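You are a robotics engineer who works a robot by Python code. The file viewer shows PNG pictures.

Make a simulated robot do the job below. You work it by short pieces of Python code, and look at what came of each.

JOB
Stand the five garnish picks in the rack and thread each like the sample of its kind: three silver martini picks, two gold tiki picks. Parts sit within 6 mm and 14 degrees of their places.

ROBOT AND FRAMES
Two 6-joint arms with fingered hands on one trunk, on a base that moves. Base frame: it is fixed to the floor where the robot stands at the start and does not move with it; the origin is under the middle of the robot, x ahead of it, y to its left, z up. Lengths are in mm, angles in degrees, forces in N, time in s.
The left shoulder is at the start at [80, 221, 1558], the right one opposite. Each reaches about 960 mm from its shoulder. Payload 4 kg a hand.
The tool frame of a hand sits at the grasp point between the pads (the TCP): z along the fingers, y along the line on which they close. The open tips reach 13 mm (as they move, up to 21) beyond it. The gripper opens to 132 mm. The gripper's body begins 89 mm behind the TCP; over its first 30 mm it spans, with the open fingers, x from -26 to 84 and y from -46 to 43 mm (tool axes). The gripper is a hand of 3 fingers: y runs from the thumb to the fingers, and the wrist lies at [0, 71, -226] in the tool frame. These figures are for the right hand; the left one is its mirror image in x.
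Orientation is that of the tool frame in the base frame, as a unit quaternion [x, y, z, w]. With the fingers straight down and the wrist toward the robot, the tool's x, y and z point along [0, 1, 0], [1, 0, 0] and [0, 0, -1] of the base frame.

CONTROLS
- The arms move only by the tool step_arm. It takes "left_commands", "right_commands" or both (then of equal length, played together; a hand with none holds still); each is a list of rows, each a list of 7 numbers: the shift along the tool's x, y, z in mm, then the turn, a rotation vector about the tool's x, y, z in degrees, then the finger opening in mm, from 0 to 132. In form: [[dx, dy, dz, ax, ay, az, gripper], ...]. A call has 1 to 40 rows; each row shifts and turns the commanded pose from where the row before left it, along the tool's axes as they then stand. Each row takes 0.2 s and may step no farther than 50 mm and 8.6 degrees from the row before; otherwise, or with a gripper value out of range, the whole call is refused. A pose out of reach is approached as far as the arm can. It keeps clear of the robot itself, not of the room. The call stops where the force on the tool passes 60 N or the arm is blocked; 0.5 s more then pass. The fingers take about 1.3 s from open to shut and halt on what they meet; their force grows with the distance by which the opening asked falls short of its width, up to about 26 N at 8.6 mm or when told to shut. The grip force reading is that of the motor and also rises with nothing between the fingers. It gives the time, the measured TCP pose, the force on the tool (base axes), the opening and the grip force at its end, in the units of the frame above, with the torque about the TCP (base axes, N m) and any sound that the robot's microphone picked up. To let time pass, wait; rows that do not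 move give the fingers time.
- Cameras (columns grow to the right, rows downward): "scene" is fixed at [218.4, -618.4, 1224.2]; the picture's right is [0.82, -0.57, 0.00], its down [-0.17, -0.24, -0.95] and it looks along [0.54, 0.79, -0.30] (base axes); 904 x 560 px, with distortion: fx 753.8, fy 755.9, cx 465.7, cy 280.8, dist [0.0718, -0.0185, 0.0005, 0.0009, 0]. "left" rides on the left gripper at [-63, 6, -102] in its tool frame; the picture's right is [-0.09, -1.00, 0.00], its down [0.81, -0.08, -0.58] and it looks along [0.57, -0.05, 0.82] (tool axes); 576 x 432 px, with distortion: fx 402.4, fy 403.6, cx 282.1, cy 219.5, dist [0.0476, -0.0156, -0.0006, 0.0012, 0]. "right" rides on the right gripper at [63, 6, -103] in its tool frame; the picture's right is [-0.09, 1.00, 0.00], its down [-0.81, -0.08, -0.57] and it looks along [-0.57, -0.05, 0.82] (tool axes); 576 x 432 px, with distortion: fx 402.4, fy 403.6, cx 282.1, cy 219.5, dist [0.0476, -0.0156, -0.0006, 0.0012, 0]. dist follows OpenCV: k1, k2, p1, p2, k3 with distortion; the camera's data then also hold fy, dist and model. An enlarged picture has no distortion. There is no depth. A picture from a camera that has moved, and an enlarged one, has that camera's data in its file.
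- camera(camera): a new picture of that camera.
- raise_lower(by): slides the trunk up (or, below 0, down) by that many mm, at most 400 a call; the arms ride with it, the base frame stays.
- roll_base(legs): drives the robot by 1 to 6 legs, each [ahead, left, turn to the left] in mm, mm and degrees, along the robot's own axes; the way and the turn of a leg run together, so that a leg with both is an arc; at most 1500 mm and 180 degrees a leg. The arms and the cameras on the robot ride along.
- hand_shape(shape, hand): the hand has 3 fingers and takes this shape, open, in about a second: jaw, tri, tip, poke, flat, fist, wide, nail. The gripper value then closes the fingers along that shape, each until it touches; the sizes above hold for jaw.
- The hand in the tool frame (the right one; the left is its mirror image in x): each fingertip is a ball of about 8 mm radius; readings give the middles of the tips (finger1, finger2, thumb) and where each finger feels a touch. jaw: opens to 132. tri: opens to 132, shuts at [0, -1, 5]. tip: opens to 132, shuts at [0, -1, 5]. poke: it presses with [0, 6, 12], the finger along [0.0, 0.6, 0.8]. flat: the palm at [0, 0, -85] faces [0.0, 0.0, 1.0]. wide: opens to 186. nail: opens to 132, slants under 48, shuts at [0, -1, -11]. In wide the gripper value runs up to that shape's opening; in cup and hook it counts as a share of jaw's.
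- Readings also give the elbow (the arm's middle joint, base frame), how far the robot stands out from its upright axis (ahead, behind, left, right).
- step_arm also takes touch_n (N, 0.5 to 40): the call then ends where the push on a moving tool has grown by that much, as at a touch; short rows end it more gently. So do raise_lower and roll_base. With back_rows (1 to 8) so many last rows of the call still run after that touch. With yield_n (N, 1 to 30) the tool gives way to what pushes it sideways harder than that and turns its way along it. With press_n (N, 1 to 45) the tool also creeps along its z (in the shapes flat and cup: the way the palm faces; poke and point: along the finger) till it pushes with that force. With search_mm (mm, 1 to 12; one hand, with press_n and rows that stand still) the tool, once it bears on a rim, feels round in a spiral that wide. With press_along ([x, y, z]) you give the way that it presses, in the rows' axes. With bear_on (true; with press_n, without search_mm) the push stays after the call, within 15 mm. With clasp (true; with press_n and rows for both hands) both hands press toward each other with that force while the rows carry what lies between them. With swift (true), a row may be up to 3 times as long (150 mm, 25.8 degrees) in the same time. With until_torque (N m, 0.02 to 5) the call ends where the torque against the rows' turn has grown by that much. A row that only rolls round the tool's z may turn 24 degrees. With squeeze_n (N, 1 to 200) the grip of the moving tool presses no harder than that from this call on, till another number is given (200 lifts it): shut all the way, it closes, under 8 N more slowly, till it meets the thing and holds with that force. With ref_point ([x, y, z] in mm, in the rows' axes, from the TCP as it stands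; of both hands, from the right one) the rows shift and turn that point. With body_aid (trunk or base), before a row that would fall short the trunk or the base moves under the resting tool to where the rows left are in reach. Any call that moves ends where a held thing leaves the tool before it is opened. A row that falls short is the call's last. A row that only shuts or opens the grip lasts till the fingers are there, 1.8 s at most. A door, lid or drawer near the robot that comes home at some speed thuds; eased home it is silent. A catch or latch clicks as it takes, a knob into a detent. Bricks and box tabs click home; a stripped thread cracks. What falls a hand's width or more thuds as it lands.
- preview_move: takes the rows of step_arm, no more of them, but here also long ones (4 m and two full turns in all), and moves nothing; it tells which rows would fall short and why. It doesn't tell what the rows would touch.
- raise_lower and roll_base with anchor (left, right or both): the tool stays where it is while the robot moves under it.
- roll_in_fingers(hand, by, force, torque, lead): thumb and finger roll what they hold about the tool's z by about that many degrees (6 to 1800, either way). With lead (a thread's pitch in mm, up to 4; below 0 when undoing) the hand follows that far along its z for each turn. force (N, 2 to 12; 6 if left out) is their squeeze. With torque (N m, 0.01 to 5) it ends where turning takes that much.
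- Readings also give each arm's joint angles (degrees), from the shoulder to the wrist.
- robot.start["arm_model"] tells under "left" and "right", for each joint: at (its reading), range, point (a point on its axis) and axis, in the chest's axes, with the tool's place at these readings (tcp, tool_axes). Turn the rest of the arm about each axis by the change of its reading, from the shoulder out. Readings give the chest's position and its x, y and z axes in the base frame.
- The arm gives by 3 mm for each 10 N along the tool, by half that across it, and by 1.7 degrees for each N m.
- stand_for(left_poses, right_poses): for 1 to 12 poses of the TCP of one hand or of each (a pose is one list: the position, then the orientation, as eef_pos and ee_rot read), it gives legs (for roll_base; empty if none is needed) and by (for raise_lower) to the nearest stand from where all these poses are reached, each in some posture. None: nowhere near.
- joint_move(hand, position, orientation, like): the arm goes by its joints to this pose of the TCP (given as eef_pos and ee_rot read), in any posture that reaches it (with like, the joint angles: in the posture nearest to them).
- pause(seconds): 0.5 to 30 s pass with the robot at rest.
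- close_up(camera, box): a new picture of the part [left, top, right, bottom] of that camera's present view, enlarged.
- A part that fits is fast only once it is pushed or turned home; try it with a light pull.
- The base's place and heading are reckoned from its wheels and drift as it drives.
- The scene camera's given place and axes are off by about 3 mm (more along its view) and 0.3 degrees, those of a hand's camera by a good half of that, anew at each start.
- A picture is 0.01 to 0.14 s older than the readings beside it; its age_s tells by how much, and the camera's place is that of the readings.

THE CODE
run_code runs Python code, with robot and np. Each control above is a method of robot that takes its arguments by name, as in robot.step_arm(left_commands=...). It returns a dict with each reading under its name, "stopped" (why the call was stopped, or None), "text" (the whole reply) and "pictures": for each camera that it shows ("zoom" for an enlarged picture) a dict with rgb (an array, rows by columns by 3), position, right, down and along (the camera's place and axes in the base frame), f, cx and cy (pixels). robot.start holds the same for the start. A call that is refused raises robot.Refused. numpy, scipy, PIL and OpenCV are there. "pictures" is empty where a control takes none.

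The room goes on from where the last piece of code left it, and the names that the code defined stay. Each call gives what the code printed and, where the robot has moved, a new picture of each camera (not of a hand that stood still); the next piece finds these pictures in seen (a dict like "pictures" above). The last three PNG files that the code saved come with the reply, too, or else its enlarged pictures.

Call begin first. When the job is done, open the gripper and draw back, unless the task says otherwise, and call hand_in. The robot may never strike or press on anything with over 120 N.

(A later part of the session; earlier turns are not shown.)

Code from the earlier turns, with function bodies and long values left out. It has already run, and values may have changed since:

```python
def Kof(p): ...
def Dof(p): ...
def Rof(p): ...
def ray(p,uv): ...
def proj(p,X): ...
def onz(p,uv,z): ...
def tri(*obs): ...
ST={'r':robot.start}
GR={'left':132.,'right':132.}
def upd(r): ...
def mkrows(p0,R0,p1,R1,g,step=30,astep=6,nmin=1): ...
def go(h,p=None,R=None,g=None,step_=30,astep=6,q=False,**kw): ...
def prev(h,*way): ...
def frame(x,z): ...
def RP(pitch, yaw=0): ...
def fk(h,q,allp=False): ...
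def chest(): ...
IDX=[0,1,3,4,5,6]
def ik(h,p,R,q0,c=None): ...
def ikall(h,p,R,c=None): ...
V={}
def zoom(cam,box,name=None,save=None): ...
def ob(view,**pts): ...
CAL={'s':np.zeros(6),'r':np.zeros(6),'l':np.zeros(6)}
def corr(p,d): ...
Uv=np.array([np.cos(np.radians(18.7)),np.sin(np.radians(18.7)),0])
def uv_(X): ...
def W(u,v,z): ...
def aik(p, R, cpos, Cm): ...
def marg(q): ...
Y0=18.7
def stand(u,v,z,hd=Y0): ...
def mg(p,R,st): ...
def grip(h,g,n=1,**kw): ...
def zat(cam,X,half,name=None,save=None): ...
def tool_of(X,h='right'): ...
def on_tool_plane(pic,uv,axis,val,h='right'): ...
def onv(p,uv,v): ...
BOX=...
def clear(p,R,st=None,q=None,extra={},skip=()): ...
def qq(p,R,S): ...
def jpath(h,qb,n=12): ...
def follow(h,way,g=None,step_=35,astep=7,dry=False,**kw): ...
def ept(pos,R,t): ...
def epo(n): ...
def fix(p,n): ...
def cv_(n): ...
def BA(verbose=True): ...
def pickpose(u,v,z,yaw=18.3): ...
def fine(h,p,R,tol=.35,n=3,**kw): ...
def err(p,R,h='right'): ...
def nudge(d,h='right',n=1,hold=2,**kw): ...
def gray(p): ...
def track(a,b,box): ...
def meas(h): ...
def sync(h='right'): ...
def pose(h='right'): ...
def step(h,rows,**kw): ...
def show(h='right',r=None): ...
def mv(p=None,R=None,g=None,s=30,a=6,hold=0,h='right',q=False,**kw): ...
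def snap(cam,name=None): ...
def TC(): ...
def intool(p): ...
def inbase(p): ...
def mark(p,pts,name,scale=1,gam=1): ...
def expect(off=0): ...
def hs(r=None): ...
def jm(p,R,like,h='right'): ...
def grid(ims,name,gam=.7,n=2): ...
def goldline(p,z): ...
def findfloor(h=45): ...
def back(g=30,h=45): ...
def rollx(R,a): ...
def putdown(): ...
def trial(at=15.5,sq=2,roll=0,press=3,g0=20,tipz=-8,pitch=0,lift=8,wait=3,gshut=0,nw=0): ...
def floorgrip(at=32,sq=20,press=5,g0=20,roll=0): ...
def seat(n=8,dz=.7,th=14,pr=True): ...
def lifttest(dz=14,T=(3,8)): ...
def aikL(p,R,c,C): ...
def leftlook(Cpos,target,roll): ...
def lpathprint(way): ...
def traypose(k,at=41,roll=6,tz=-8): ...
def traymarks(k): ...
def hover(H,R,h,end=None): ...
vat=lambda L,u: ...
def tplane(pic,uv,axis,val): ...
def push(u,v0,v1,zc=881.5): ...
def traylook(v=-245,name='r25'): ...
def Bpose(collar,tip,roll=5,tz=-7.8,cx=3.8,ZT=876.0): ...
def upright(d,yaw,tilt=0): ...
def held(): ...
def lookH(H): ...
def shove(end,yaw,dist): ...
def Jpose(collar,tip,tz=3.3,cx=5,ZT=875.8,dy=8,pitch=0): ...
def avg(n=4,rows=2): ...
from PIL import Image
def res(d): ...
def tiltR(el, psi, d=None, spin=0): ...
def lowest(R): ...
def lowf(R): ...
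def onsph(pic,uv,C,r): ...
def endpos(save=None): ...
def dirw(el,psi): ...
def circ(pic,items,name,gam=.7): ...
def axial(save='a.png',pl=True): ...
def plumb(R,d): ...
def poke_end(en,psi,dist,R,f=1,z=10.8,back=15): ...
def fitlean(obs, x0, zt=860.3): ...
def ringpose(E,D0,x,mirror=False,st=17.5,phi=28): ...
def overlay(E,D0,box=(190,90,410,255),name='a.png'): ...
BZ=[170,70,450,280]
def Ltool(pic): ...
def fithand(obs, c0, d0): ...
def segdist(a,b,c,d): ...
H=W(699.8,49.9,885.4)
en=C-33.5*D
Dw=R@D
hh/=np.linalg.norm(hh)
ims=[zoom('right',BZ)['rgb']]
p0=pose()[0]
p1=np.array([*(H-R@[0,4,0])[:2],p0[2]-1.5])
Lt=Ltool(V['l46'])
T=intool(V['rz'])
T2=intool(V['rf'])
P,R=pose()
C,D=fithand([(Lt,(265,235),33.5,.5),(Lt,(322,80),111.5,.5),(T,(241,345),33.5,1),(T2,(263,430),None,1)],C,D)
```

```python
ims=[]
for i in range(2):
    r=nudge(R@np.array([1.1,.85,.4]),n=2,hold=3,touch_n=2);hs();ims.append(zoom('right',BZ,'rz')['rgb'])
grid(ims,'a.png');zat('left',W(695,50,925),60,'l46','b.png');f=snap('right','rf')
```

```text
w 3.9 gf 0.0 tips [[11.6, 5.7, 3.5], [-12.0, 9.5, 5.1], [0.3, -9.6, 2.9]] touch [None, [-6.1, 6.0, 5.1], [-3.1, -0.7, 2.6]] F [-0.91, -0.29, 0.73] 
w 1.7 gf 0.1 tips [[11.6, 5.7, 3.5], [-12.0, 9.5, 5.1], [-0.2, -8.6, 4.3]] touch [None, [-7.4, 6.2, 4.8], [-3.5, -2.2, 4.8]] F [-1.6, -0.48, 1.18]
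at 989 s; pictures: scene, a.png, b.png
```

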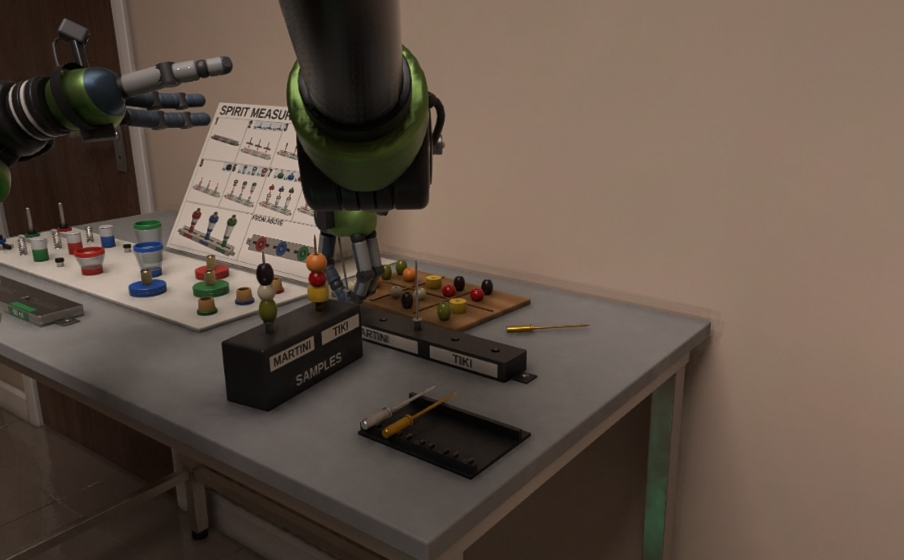

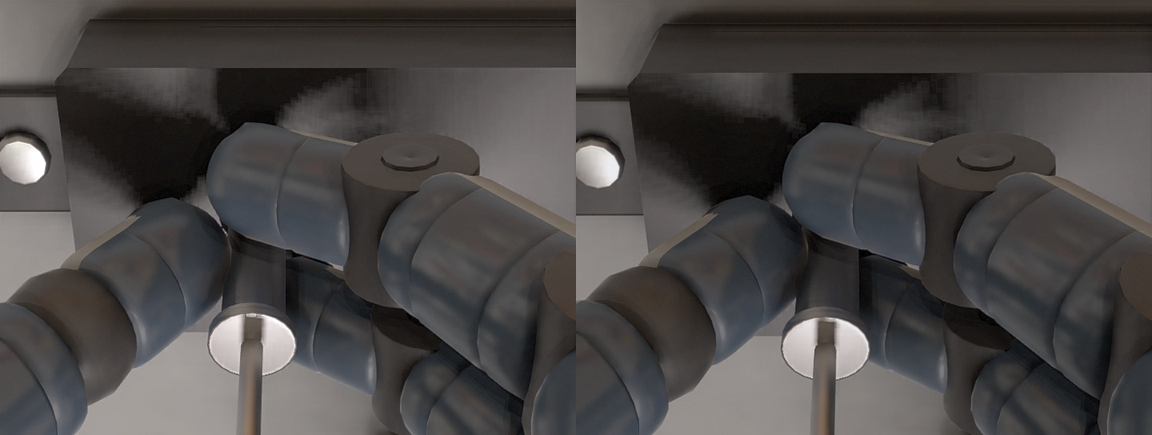

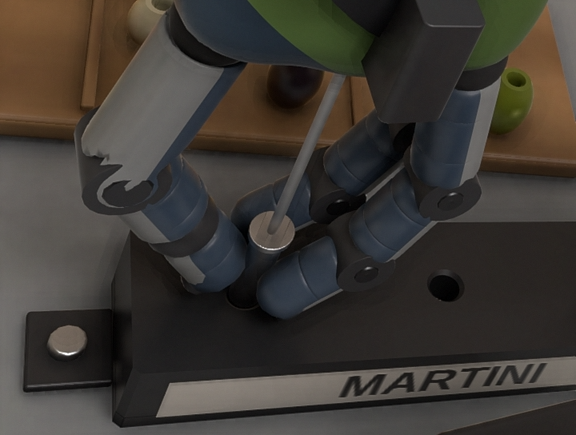

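```python
Lt=Ltool(V['l46']);T=intool(V['rz']);T2=intool(V['rf']);P,R=pose()
Image.fromarray(V['rf']['rgb']).save('b.png')
C,D=fithand([(Lt,(272,230),33.5,.5),(Lt,(337,80),None,.5),(T,(249,346),33.5,1),(T,(247.5,432),None,1)],C,D)
print(uv_(R@D), 'ring-plane crossing',C+D*(4.5-C[2])/D[2], 'hole in tool',R.T@(H-P),'tip',C+78*D,'hole by left',tplane(Lt,(245,293),2,19.6))
zat('left',W(699,50,890),22,'l47','a.png');
```

```text
collar [ -3.71   1.78 -13.54] d [-0.05 -0.03 -1.  ] end [-1.9   2.88 19.9 ] res 0.16 end uvz [698.98  50.03 883.61] el 86.21771859817146
[-0.06  0.03  1.  ] ring-plane crossing [-2.74  2.37  4.5 ] hole in tool [-1.09  3.07 18.11] tip [ -7.93  -0.79 -91.38] hole by left [-0.44  3.22 19.6 ]
at 989 s; pictures: b.png, a.png
```

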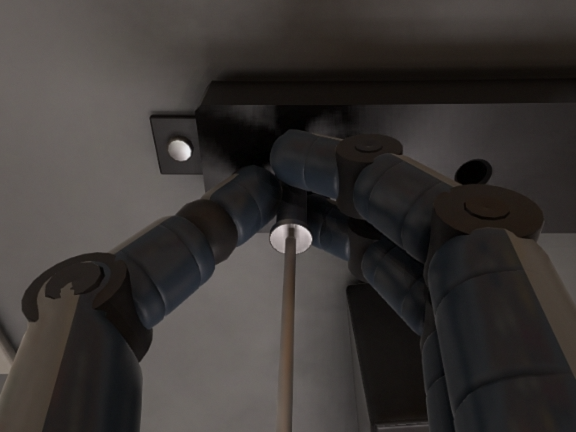

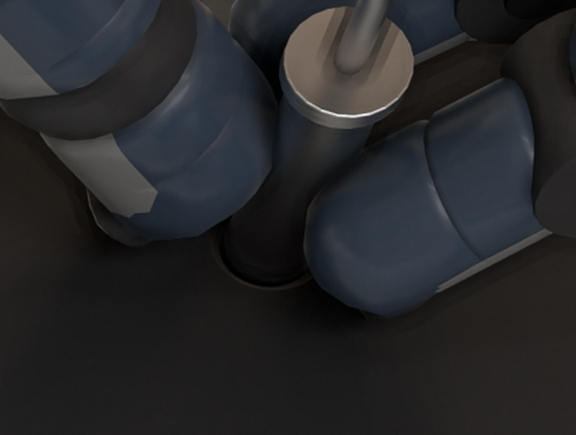

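```python
ims=[]
for i in range(2):
    r=nudge(R@np.array([-.8,-.3,0]),n=1,hold=3,touch_n=2);hs();ims.append(zoom('right',BZ,'rz')['rgb']);ims.append(zat('left',W(699,50,892),25,'l47')['rgb'])
grid(ims,'a.png')
```

```text
w 3.5 gf 0.0 tips [[11.6, 5.7, 3.5], [-12.0, 9.5, 5.1], [-0.5, -9.4, 3.3]] touch [None, [-7.0, 4.9, 5.3], [-1.8, -1.9, 3.6]] F [-0.95, 0.27, 0.81] 
w 2.8 gf 0.1 tips [[11.6, 5.7, 3.5], [-12.0, 9.5, 5.1], [-0.5, -9.4, 3.3]] touch [None, [-6.3, 4.5, 5.4], [-2.1, -1.5, 2.6]] F [-0.25, 0.4, 0.25]
at 991 s; pictures: scene, a.png
```

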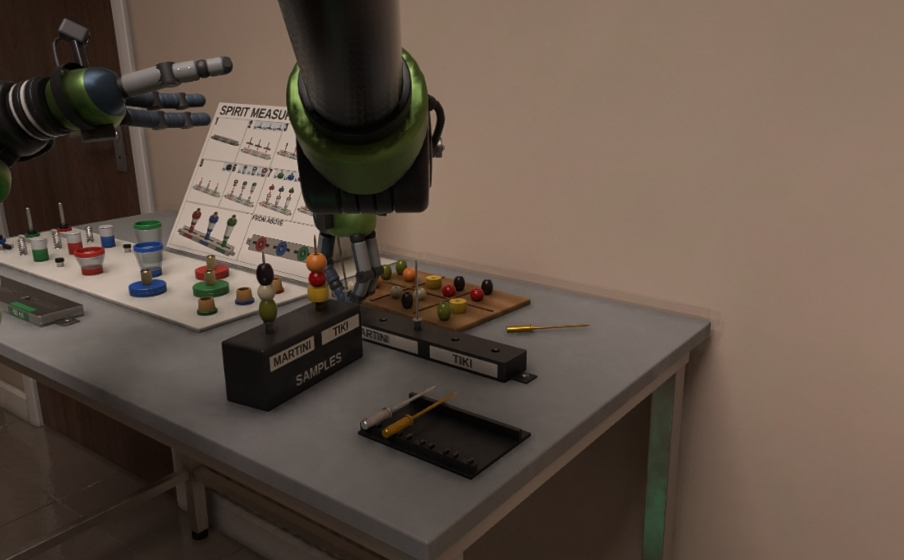

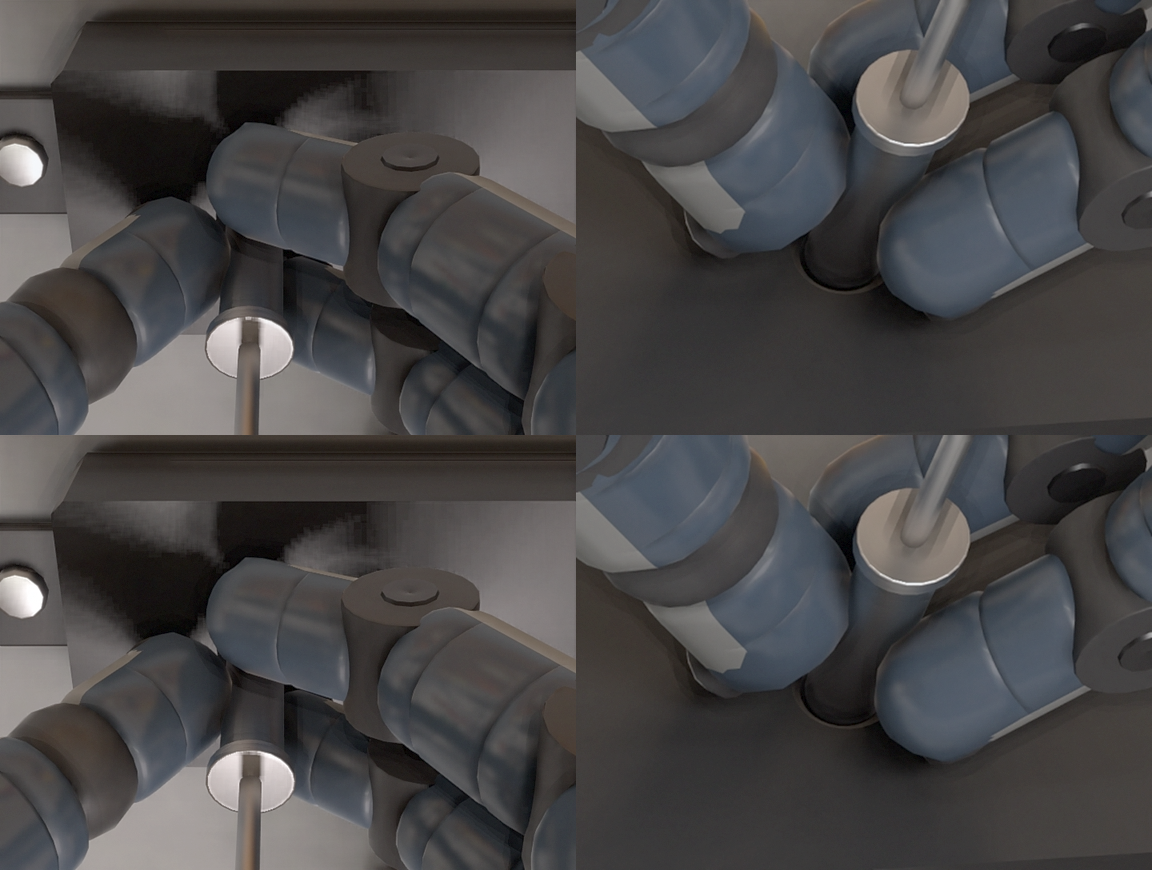

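```python
ims=[]
r=nudge([0,0,-3.5],n=4,hold=2,touch_n=2.5);show();hs();ims.append(zoom('right',BZ,'rz')['rgb']);ims.append(zat('left',W(699,50,892),25,'l47')['rgb'])
if not r['stopped']:
    step('right',[[0,0,0,0,0,0,6.5]]*4);hs();ims.append(zoom('right',BZ,'rz')['rgb']);ims.append(zat('left',W(699,50,892),25,'l47')['rgb'])
grid(ims,'a.png')
```

```text
t 992.1 uvz [698.96  54.04 899.85] read- [ 0.58  0.88 -0.35] 0.1deg F [-0.28, -0.29, -0.44] w 2.8 gf 0.0 J [-39.  52.  40.  34. -70. 120.]  []
w 2.8 gf 0.0 tips [[11.6, 5.7, 3.5], [-12.0, 9.5, 5.1], [0.0, -8.5, 2.9]] touch [None, [-6.5, 5.5, 5.2], [-1.8, -1.0, 2.3]] F [-0.28, -0.29, -0.44] 
w 7.0 gf 0.0 tips [[12.5, 7.2, 3.8], [-12.2, 11.8, 4.5], [-0.2, -11.7, 2.6]] touch None F [-0.23, 0.04, 0.05]
at 993 s; pictures: scene, right, a.png
```

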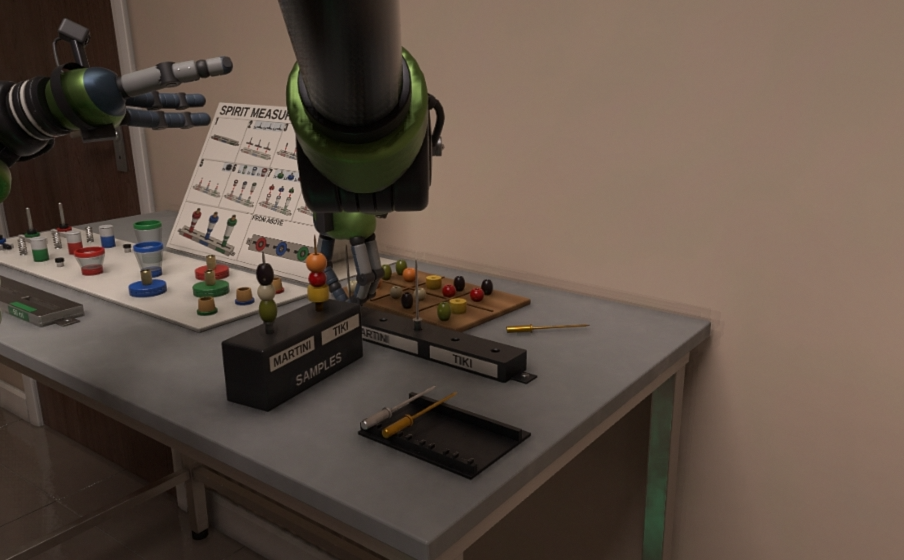

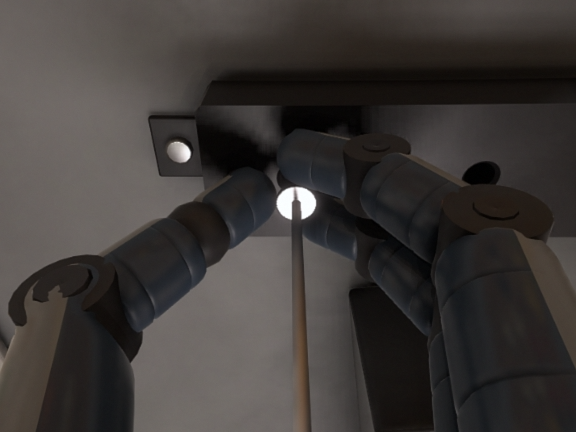

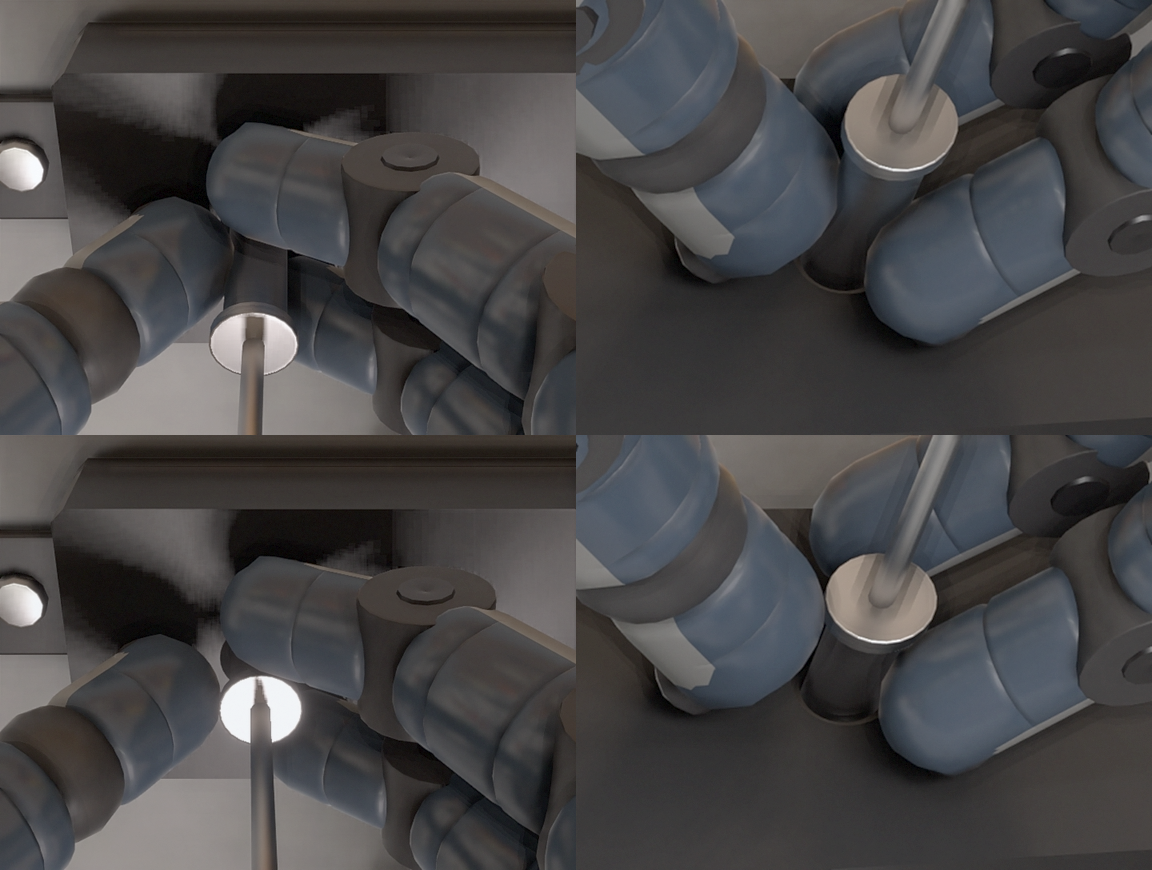

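```python
for g in (14,24,34): step('right',[[0,0,0,0,0,0,g]]*1)
hs();mv(pose()[0]+[0,0,115],s=15,touch_n=2)
BOX['pick1']=[691,707,42,58,887,984]
S=chest();R=RP(0,Y0-25)
way=[(W(720,-60,1020),RP(0,Y0-5)),(W(810,-150,1015),R),(W(825,-155,915),R)]
for p,R_ in way:
    s=aik(p,R_,*S);print(np.round(s[0][IDX]) if s else None,clear(p,R_,S,s[0] if s else None))
follow('right',way,step_=20,astep=4)
snap('right','r47');zoom('left',[20,190,380,430],'l48','a.png');
```

```text
w 33.0 gf 0.0 tips [[11.7, 24.6, 6.1], [-11.8, 24.9, 4.9], [0.1, -25.7, 3.7]] touch None F [-0.15, -0.07, -0.15] 
t 1001.0 uvz [ 699.52   54.37 1015.23] read- [0.84 0.49 0.57] 0.1deg F [0.4, -0.1, 0.5] w 33.0 gf 0.0 J [-39.  54.  55.  32. -84. 129.]  []
[-30.  44.  75.  31. -92. 135.] (43, 'pick3', 1)
[-20.  48.  67.  26. -84. 141.] (123, 'pick3', 1)
[-20.  46.  53.  28. -71. 133.] (44, 'board', 6)
t 1005.4 uvz [ 825.06 -155.4   914.64] read- [ 0.09 -0.59 -0.54] 0.2deg F [-0.6, -0.6, -0.4] w 33.1 gf 0.1 J [-19.  45.  55.  28. -72. 134.]  []
at 1005 s; pictures: scene, right, a.png
```

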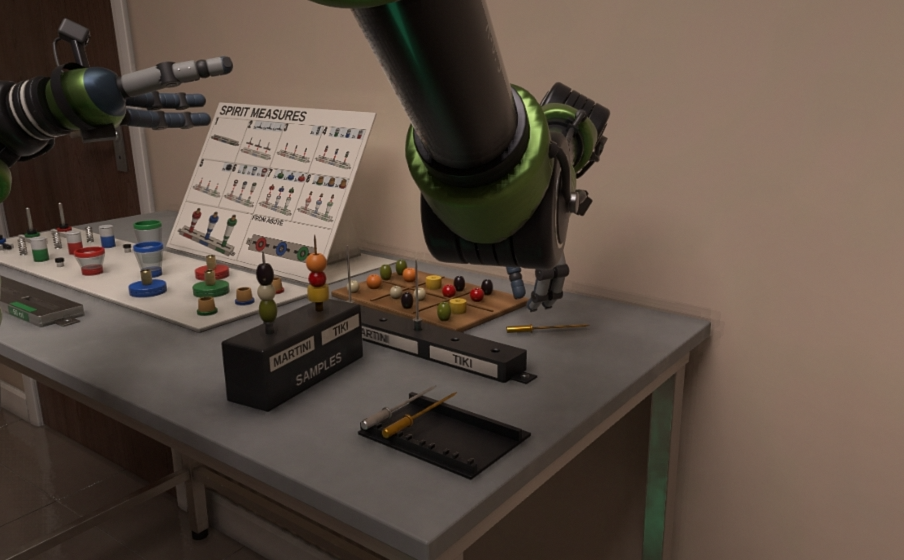

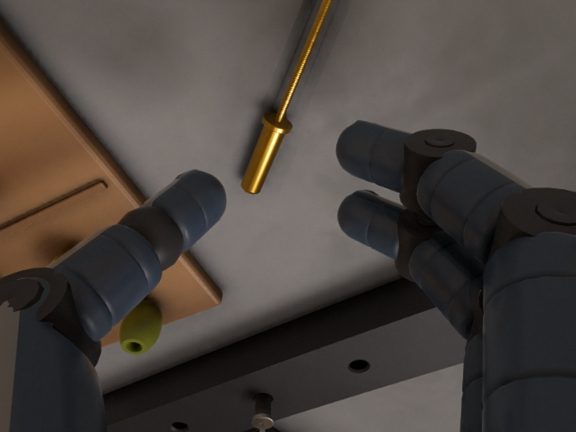

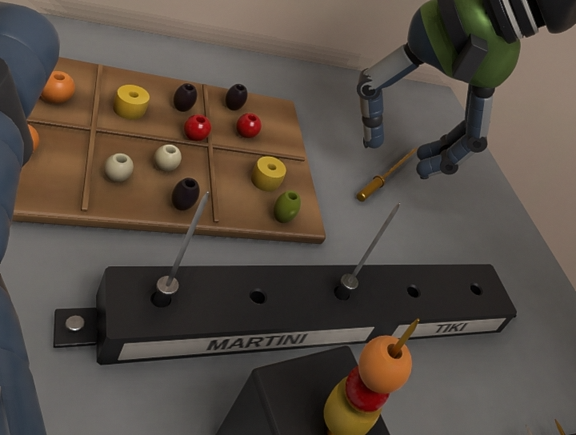

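```python
Z=inbase(V['r47'])
en=onz(Z,(251,188),865.1);cl=onz(Z,(278,123),866.4);sh=onz(Z,(327,2),868.5);print(uv_(en),uv_(cl),uv_(sh),np.linalg.norm(cl-en))
d=uv_(sh-en);yaw=np.degrees(np.arctan2(d[1],d[0]));print(yaw)
mv(pose()[0]+[0,0,15],q=True)
upd(robot.hand_shape(shape='nail',hand='right'));GR['right']=132
grip('right',22,5)
R=RP(0,Y0+yaw+10);G=cl-R@[3.8,-.8,0];G[2]=860+14
S=chest();s=aik(G,R,*S);print(np.round(s[0][IDX]),clear(G,R,S,s[0],skip=('table',)))
mv(G,R,s=10,a=3,hold=2)
z=zoom('right',[170,70,450,280],'rz');T=intool(z);pw,Rw=pose()
circ(T,[(t,8) for t in ST['r']['right_fingertips']]+[(Rw.T@(X-pw),r_) for X,r_ in ((en,4.75),(cl,6))],'a.png');
```

```text
[ 810.   -131.21  865.1 ] [ 829.85 -156.59  866.4 ] [ 857.36 -191.17  868.5 ] 32.24302520481504
-51.69842600812889
w 22.2 gf 0.0 tips [[12.4, 19.2, -11.6], [-12.2, 19.6, -10.3], [-0.2, -19.9, -11.1]] {} None
[-21.  44.  52.  19. -59. 150.] (25, 'board', 7)
t 1011.8 uvz [ 826.13 -154.4   873.36] read- [-0.53  0.38 -0.96] 0.1deg F [0.39, 0.06, -0.01] w 22.2 gf 0.0 J [-21.  42.  54.  19. -60. 150.]  []
at 1012 s; pictures: scene, right, a.png
```

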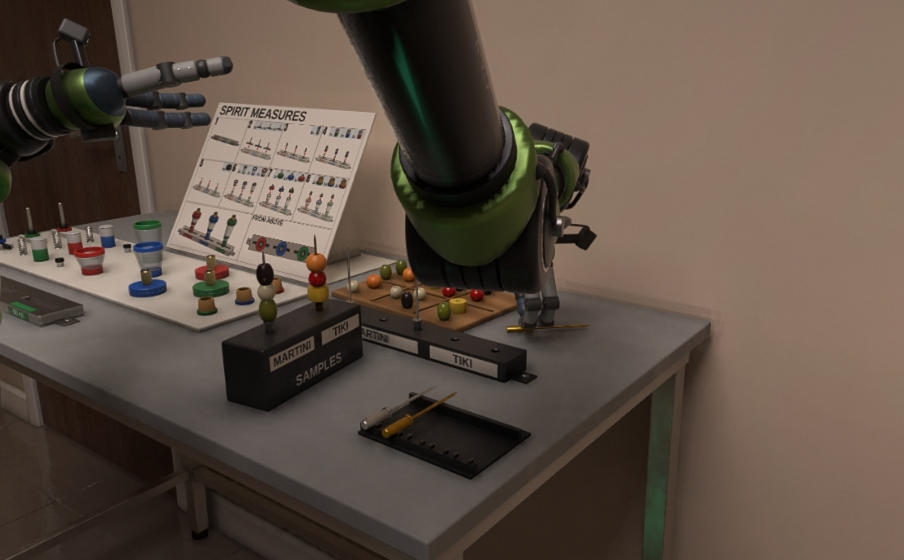

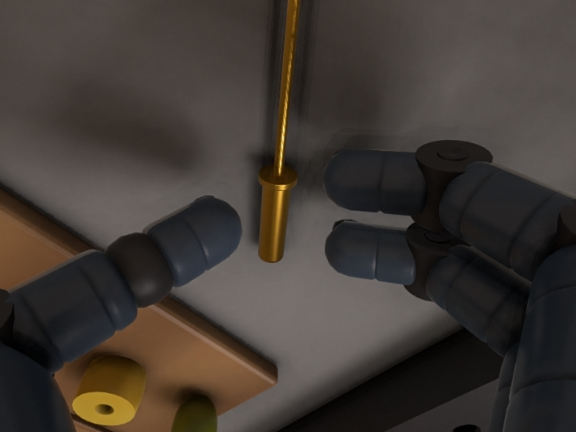

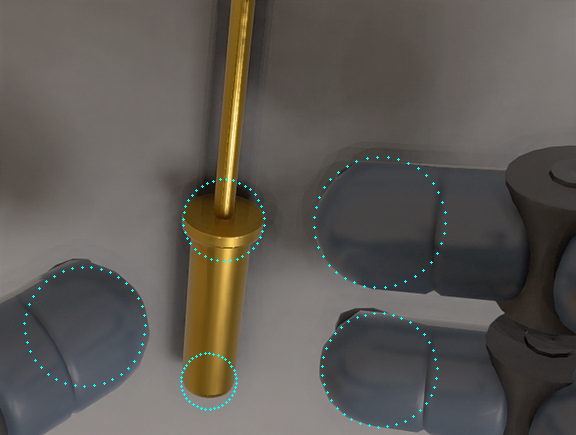

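```python
g0=22;G2=pose()[0]-[0,0,20]
r=step('right',mkrows(*pose(),G2,R,g0,2),touch_n=2);show()
step('right',[[0,0,0,0,0,0,g0]]*3,press_n=5);show()
r=step('right',[[0,0,0,0,0,0,0]]*6,press_n=5,squeeze_n=20);hs()
a=zoom('right',BZ)['rgb']
ok=seat();print(ok)
b=zoom('right',BZ)['rgb']
if ok: print(lifttest(dz=8,T=(3,)))
grid([a,b,zoom('right',BZ,'rz')['rgb']],'a.png');show()
```

```text
t 1014.3 uvz [ 826.13 -156.53  859.7 ] read- [0. 0. 0.] 0.0deg F [-0.6, -0.4, 1.4] w 22.2 gf 0.1 J [-21.  42.  51.  20. -58. 149.] STOP stopped in row 10 (right hand): the force on the tool changed by as much as was asked; the commanded pose now lies on the row's line, as far along as the tool got []
t 1015.5 uvz [ 827.62 -154.61  858.4 ] read- [0. 0. 0.] 0.0deg F [-0.25, -0.33, 3.08] w 21.7 gf 0.2 J [-21.  43.  50.  20. -58. 149.]  []
w 3.1 gf 5.2 tips [[11.6, 8.2, -12.5], [-11.8, 7.4, -11.1], [0.3, -8.4, -13.1]] touch [[13.0, 3.6, -7.8], [-10.4, 2.1, -6.5], [0.3, -2.7, -9.9]] F [-0.34, 0.02, 5.42] 
   0 w 3.2 gf 5.1 tips [[11.6, 8.2, -12.5], [-11.8, 7.4, -11.1], [0.3, -8.4, -13.1]] touch [[12.1, 3.2, -7.6], [-9.6, 3.4, -5.8], [0.0, -2.7, -9.9]] F [0.17, 0.22, 3.83] 
   1 w 3.0 gf 10.9 tips [[11.6, 8.2, -12.5], [-11.8, 7.4, -11.1], [0.4, -9.4, -13.9]] touch [[11.4, 4.8, -7.0], [-8.1, 2.4, -6.4], [-0.8, -2.9, -9.9]] F [0.64, 0.38, 2.99] 
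   2 w 2.0 gf 12.2 tips [[12.3, 8.6, -11.0], [-11.8, 7.4, -11.1], [0.0, -7.4, -13.9]] touch [[11.4, 4.5, -7.4], [-9.0, 3.1, -5.8], [-0.3, -2.6, -9.9]] F [0.25, -0.56, 3.64] 
   3 w 0.6 gf 19.8 tips [[11.3, 8.5, -10.3], [-11.8, 7.4, -11.1], [0.4, -6.9, -14.5]] touch [[12.8, 3.1, -6.0], [-8.2, 2.8, -6.3], [0.3, -2.6, -8.4]] F [-0.28, -0.3, 1.7] 
True
w 0.6 gf 19.7 tips [[11.3, 8.5, -10.3], [-11.8, 7.4, -11.1], [0.4, -6.9, -14.5]] touch [[14.0, 3.3, -6.5], [-7.8, 3.5, -4.7], [1.3, -2.7, -8.5]] F None 
w 0.3 gf 19.8 tips [[11.3, 8.5, -10.3], [-11.8, 7.4, -11.1], [-0.4, -7.3, -12.6]] touch [[15.0, 3.4, -6.2], [-8.5, 2.6, -4.8], [0.9, -2.9, -8.1]] F [-0.08, 0.14, -0.21] 
True
t 1026.4 uvz [ 825.78 -154.47  869.01] read- [ 0.42 -0.29 -1.51] 0.1deg F [-0.08, 0.14, -0.21] w 0.3 gf 19.8 J [-21.  43.  52.  19. -59. 150.]  []
at 1026 s; pictures: scene, right, a.png
```

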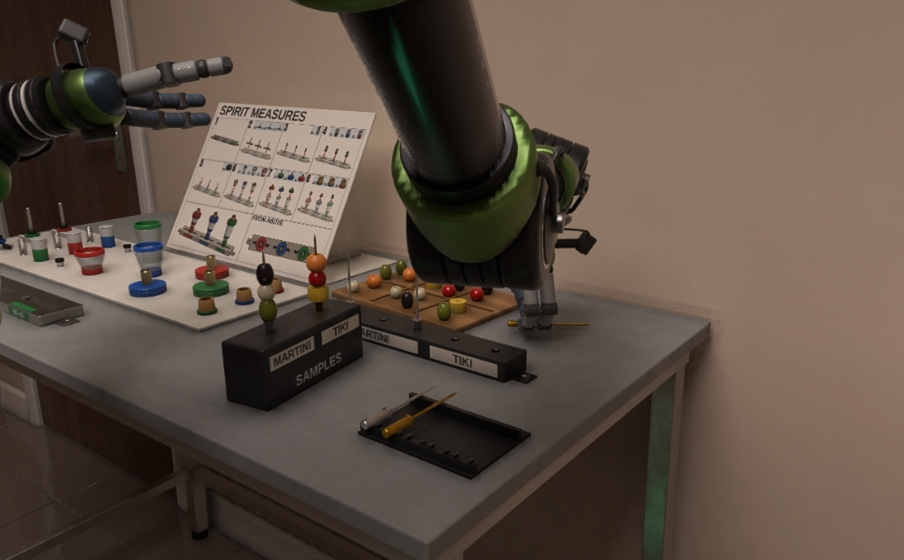

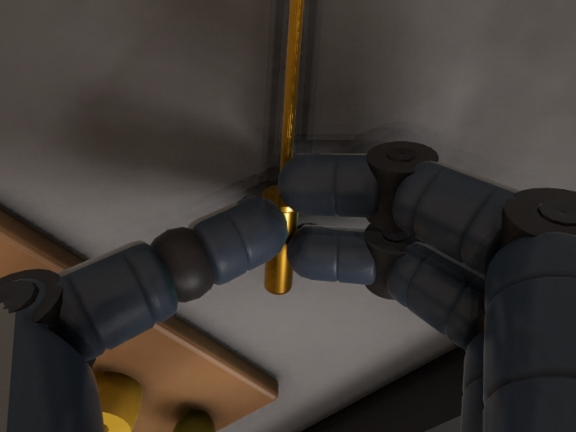

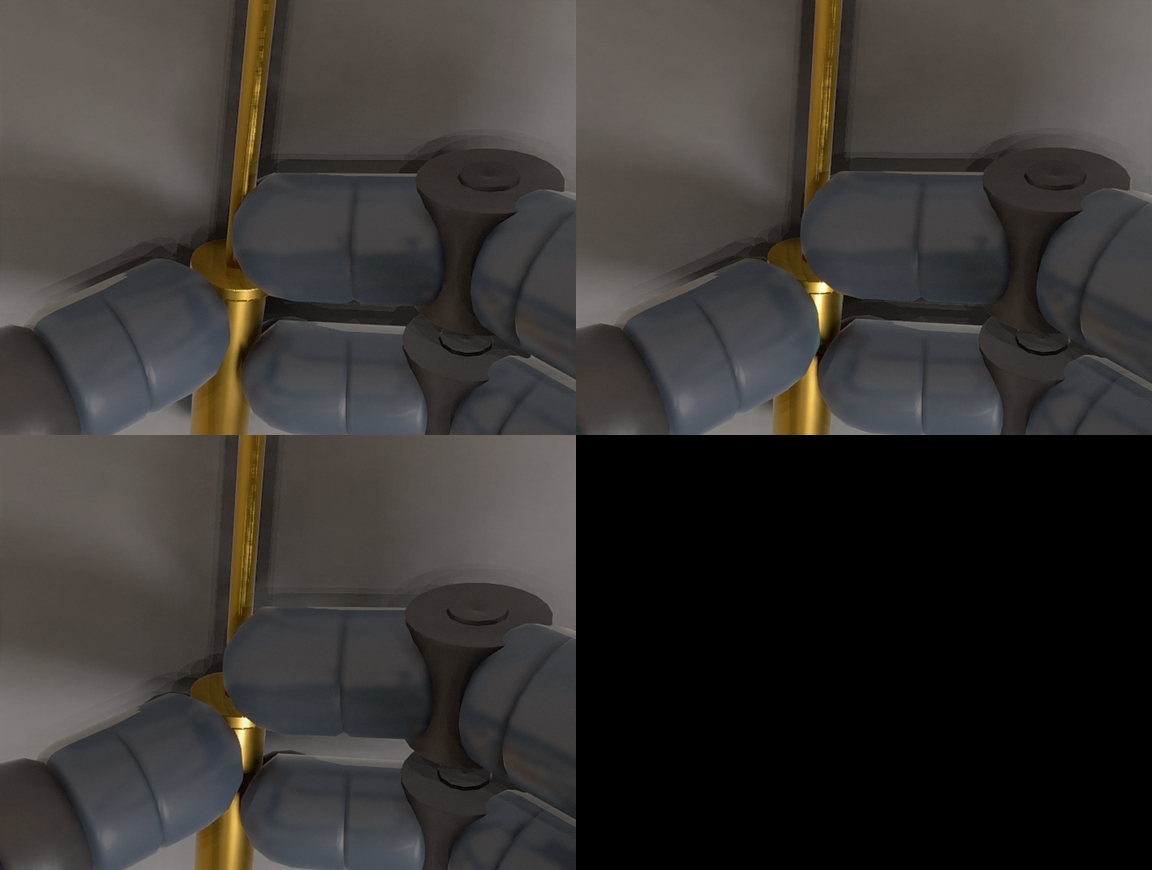

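```python
T2=intool(snap('right','rf'))
eB=tplane(T2,(278,288),2,-4.8);sB=tplane(T2,(297,2),2,-7.3);dB=(sB-eB)/np.linalg.norm(sB-eB);print(eB,sB,dB)
S=chest()
def at_end(E,el,psi,e,d):
    R=tiltR(el,psi,d);return E-R@e,R
way=[at_end(W(775,-165,874),2,-25,eB,dB),at_end(W(765,-165,897),4,-12,eB,dB),at_end(W(640,-155,897),10,0,eB,dB),at_end(W(619,-148,885),22,0,eB,dB),at_end(W(619,-148,869),26,0,eB,dB)]
for p,R_ in way:
    s=aik(p,R_,*S);print(np.round(uv_(p)),np.round(s[0][IDX]) if s else None,clear(p,R_,S,s[0] if s else None,skip=('table',)))
r=follow('right',way[:2],step_=8,astep=3);hs()
if held(): r=follow('right',way[2:],step_=8,astep=2);hs()
snap('right','rf');zat('left',W(660,-148,885),70,'l49','a.png');
```

```text
[-31.16  -4.37  -4.8 ] [52.24  7.78 -7.3 ] [ 0.99  0.14 -0.03]
[ 804. -178.  869.] [-18.  41.  55.  33. -73. 122.] (36, 'board', 7)
[ 796. -171.  893.] [-18.  42.  58.  35. -82. 113.] (41, 'board', 7)
[ 672. -155.  897.] [-25.  22.  91.  34. -92. 113.] (12, 'rack', 1)
[ 650. -148.  891.] [-29.  13. 102.  27. -83. 110.] (13, 'rack', 0)
[ 650. -148.  878.] [-30.  10. 102.  25. -78. 107.] (4, 'rack', 0)
t 1029.7 uvz [ 795.51 -171.27  892.68] read- [-0.7   0.21 -1.18] 0.1deg F [0.1, 0.2, 0.1] w 0.0 gf 20.3 J [-18.  40.  60.  36. -82. 113.]  []
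w 0.0 gf 20.3 tips [[11.3, 8.5, -10.3], [-11.8, 7.4, -11.1], [-0.3, -8.7, -13.4]] touch [[14.1, 2.7, -5.0], [-7.5, 2.9, -4.4], [-0.3, -3.3, -9.0]] F None 
t 1035.2 uvz [ 649.73 -148.39  877.62] read- [ 0.13 -0.84  0.08] 0.2deg F [0.0, 0.6, -1.7] w 0.0 gf 19.7 J [-31.  10. 103.  25. -78. 108.]  []
w 0.0 gf 19.7 tips [[11.3, 8.5, -10.3], [-11.8, 7.4, -11.1], [-0.3, -8.7, -13.4]] touch [[13.8, 2.9, -5.1], [-8.2, 3.3, -4.2], [0.1, -3.0, -9.5]] F None
at 1035 s; pictures: scene, right, a.png
```

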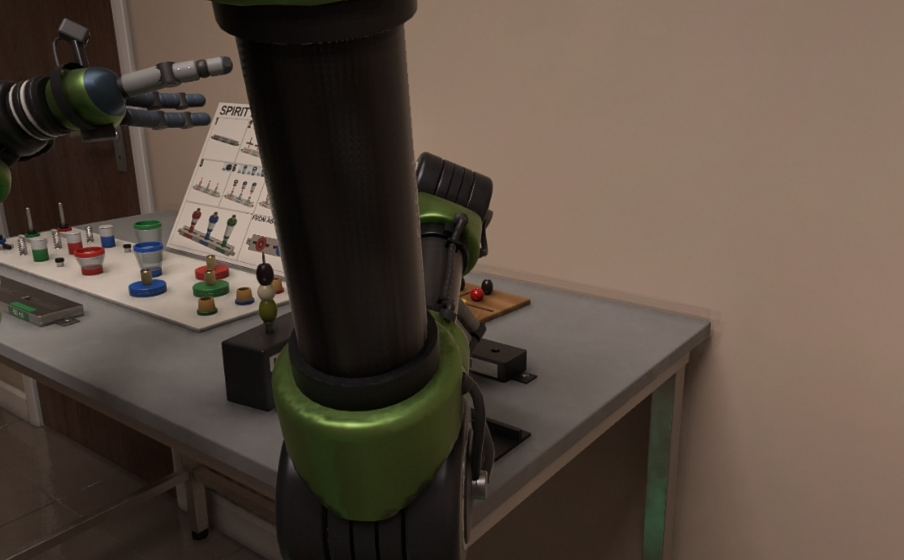

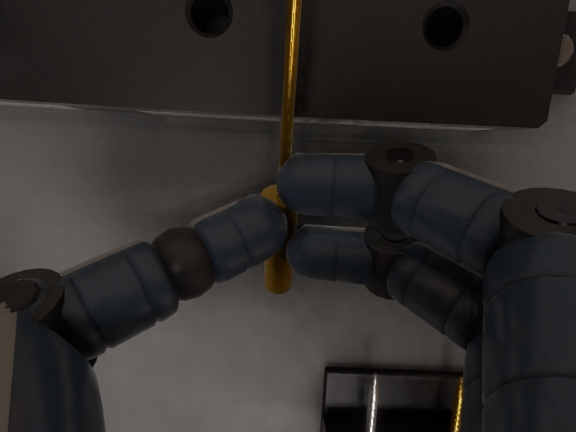

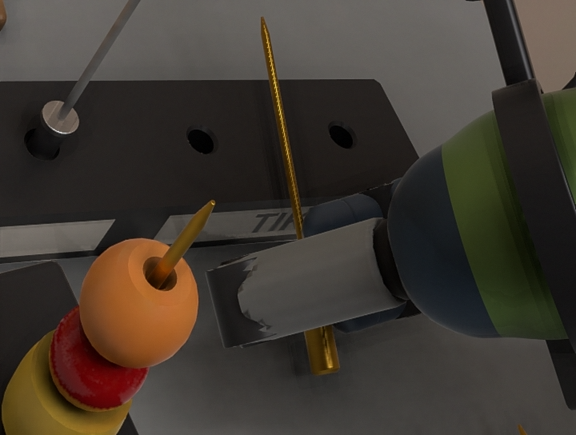

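```python
r=nudge([0,0,-3.5],n=4,hold=2,touch_n=1.5);show();hs()
for g in (5,10,16,24): step('right',[[0,0,0,0,0,0,g]]*2)
hs()
mv(pose()[0]+[0,0,45]-Uv*15,RP(0,Y0),s=6,a=4,hold=1)
print(clear(*pose()))
snap('right','rf')
```

```text
t 1036.5 uvz [ 649.79 -148.51  874.06] read- [ 0.3  -0.69 -0.36] 0.2deg F [0.06, -0.19, -0.22] w 0.0 gf 19.7 J [-31.  10. 102.  25. -78. 107.]  []
w 0.0 gf 19.7 tips [[11.3, 8.5, -10.3], [-11.8, 7.4, -11.1], [-0.3, -8.7, -13.4]] touch [[14.1, 3.1, -4.8], [-8.5, 2.5, -4.5], [0.1, -3.5, -9.6]] F [0.06, -0.19, -0.22] 
w 23.3 gf 0.1 tips [[12.2, 20.1, -9.9], [-11.9, 20.7, -10.7], [-0.1, -21.1, -11.3]] touch None F [0.26, 0.05, -0.05] 
t 1042.3 uvz [ 634.79 -149.13  918.92] read- [ 0.01 -0.92 -0.22] 0.1deg F [0.2, 0.0, -0.4] w 23.3 gf 0.1 J [-26.  21.  97.  35. -96. 128.]  []
(40, 'rack', 0)
at 1042 s; pictures: scene, right
```

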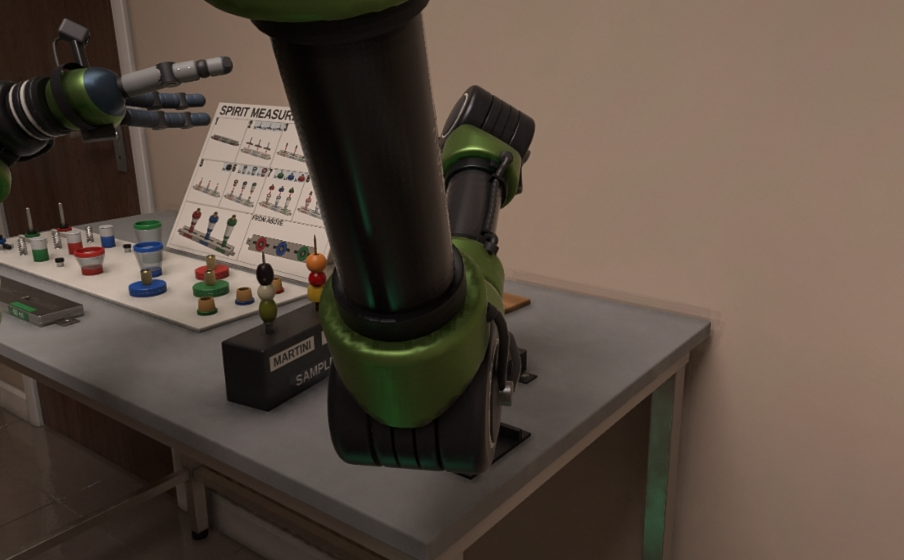

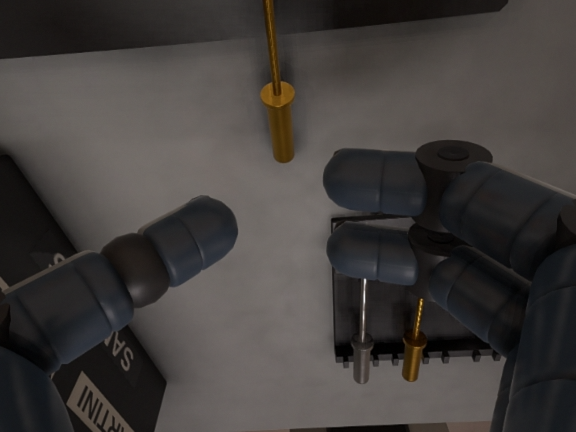

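```python
mv(W(632,-158,918),q=True)
upd(robot.hand_shape(shape='jaw',hand='right'));GR['right']=132
grip('right',40,4)
mv(W(630,-150,900),s=8,hold=2)
snap('right','rf');zoom('right',[200,70,360,190],'rz','a.png');zat('left',W(670,-148,890),70,'l50','b.png');
```

```text
w 39.7 gf 0.0 tips [[11.8, 28.4, 5.3], [-11.4, 27.3, 5.2], [-0.3, -29.2, 3.6]] {} None
t 1047.8 uvz [ 630.07 -149.79  899.72] read- [ 0.38  1.21 -1.62] 0.1deg F [-0.33, 0.26, -0.4] w 40.2 gf 0.0 J [-26.  19.  96.  34. -93. 127.]  []
at 1048 s; pictures: scene, right, a.png, b.png
```

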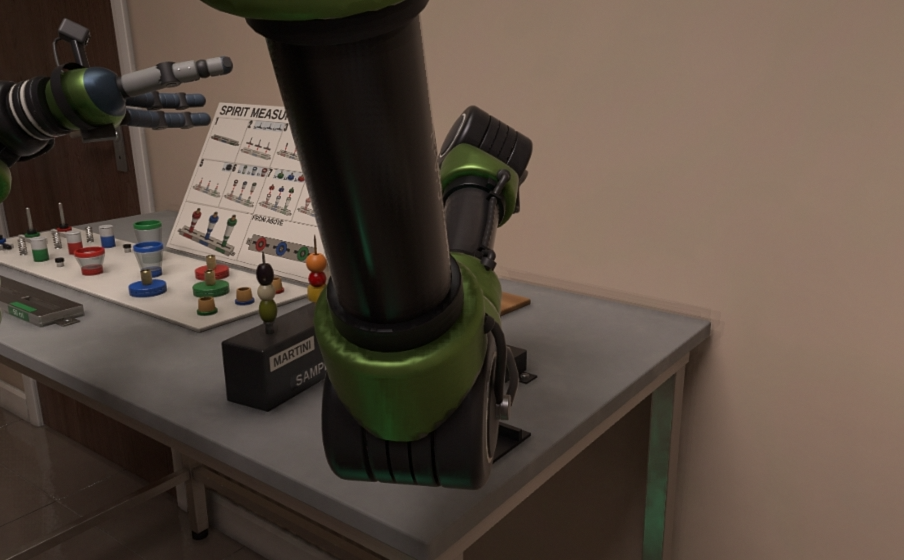

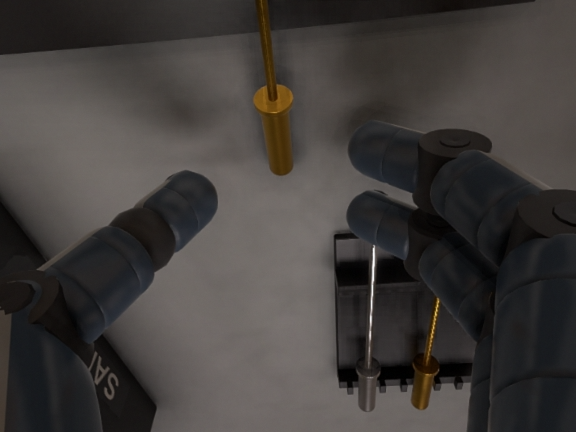

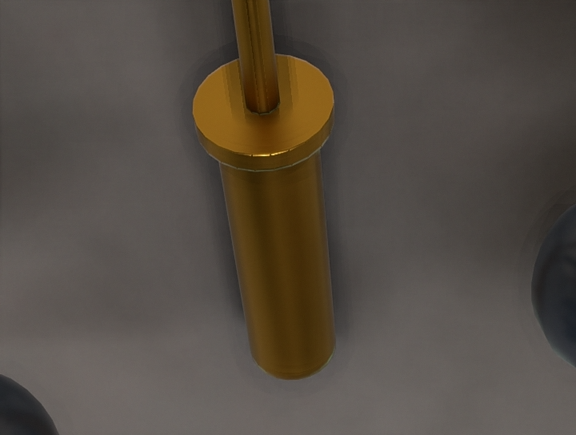

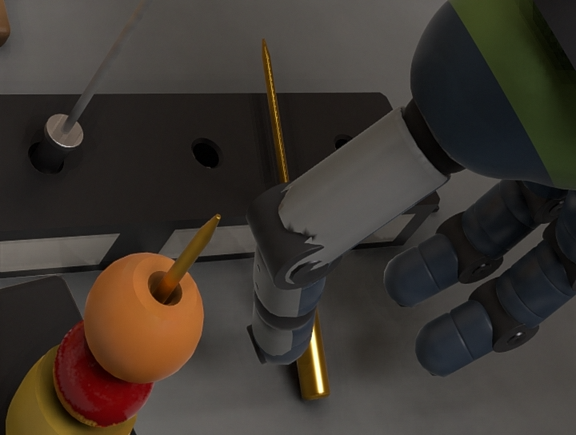

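```python
Z=inbase(V['rf']);Z2=inbase(V['rz']);L=corr(V['l50'],CAL['l'])
E,D0,x=fitlean([(Z2,(292,347),1.2),(Z2,(263,105),33.5),(L,(264,39),111.5)],[620,-148,0,25])
print('rack-edge check',[uv_(E+s*D0) for s in (55,60)],uv_(onz(Z,(265,34),885.5)))
p,R=ringpose(E,D0,x,False,st=18,phi=28);print(uv_(p),clear(p,R,skip=('table',)))
grip('right',18,3)
mv(p+[0,0,14],R,s=6,a=3,hold=1,q=True)
r=mv(p,R,s=2,hold=2,touch_n=1.5);hs();overlay(E,D0);
```

```text
fit [ 623.25 -148.95   -0.42   26.71] res 0.97
rack-edge check [array([ 672.38, -149.31,  888.72]), array([ 676.84, -149.34,  890.97])] [ 673.04 -149.24  885.5 ]
[ 639.43 -149.06  876.79] (9, 'rack', 0)
w 18.9 gf 0.0 tips [[12.0, 16.8, 5.3], [-11.7, 17.0, 5.1], [-0.6, -16.7, 3.2]] {} None
t 1052.7 uvz [ 639.49 -149.01  876.81] read- [0.32 0.33 0.09] 0.2deg F [-0.19, 0.35, -0.36] w 19.0 gf 0.0 J [-26.  20.  91.  35. -91. 125.]  []
w 19.0 gf 0.0 tips [[12.0, 16.8, 5.3], [-11.7, 17.0, 5.1], [0.3, -18.2, 3.5]] touch None F [-0.19, 0.35, -0.36]
at 1053 s; pictures: scene, right, a.png
```

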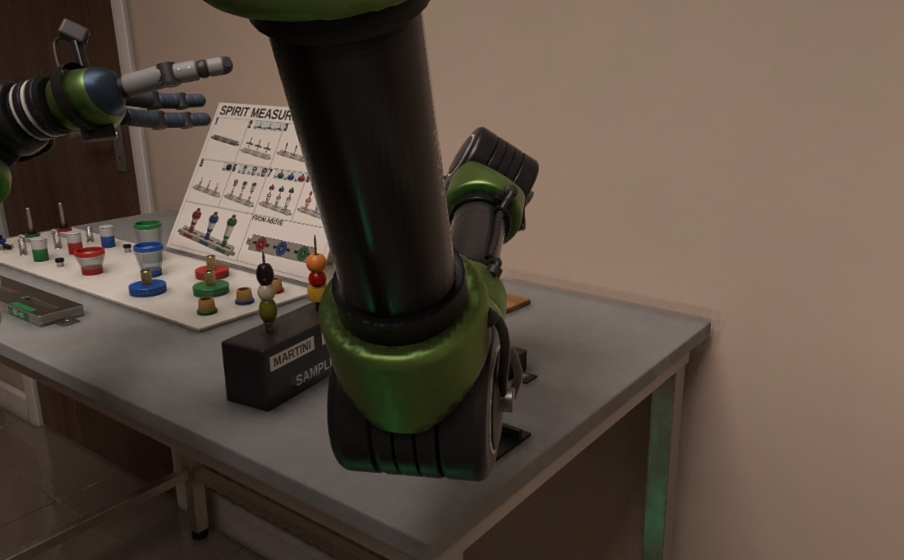

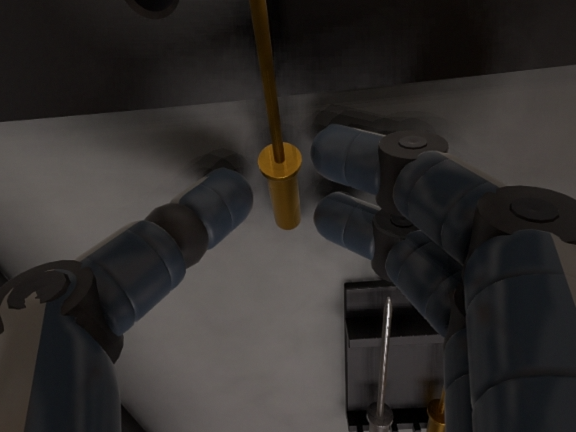

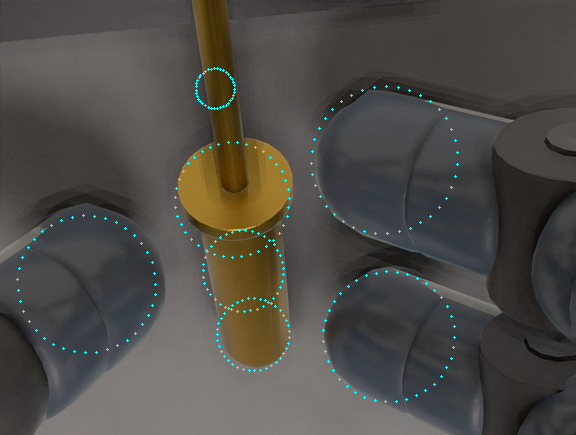

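```python
BZ=[170,60,450,270];ims=[]
step('right',[[0,0,0,0,0,0,8.5]]*3,squeeze_n=3);hs()
step('right',[[0,0,0,0,0,0,5]]*2);hs();ims.append(zoom('right',BZ)['rgb'])
nudge([0,0,5],n=3,hold=2);hs();ims.append(zoom('right',BZ)['rgb'])
if ST['r'].get('right_touch'):
    nudge([0,0,5],n=3,hold=2);hs();ims.append(zoom('right',BZ)['rgb'])
grid(ims,'a.png')
```

```text
w 8.0 gf 0.0 tips [[12.3, 12.3, 5.3], [-11.5, 11.5, 5.1], [0.4, -12.1, 4.0]] touch None F [-0.36, 0.0, 0.17] 
w 9.3 gf 3.2 tips [[12.3, 10.5, 5.6], [-11.1, 9.9, 4.6], [-0.1, -11.9, 3.7]] touch [[12.9, 5.7, 0.4], [-9.9, 4.3, 6.7], [-0.6, -3.7, 3.8]] F [-0.04, 0.26, 0.05] 
w 7.0 gf 3.3 tips [[12.0, 11.2, 4.3], [-12.3, 8.5, 4.9], [1.0, -11.1, 2.5]] touch [[10.1, 3.6, 3.5], None, [2.2, -3.5, 4.4]] F [-0.2, -0.1, -0.19] 
w 4.5 gf 2.0 tips [[11.9, 10.8, 5.0], [-12.4, 8.1, 5.1], [-0.6, -10.0, 3.5]] touch [[10.1, 4.1, 3.7], [-7.5, 6.9, 12.6], [2.4, -2.7, 4.8]] F [0.42, -0.12, -0.15]
at 1057 s; pictures: scene, right, a.png
```

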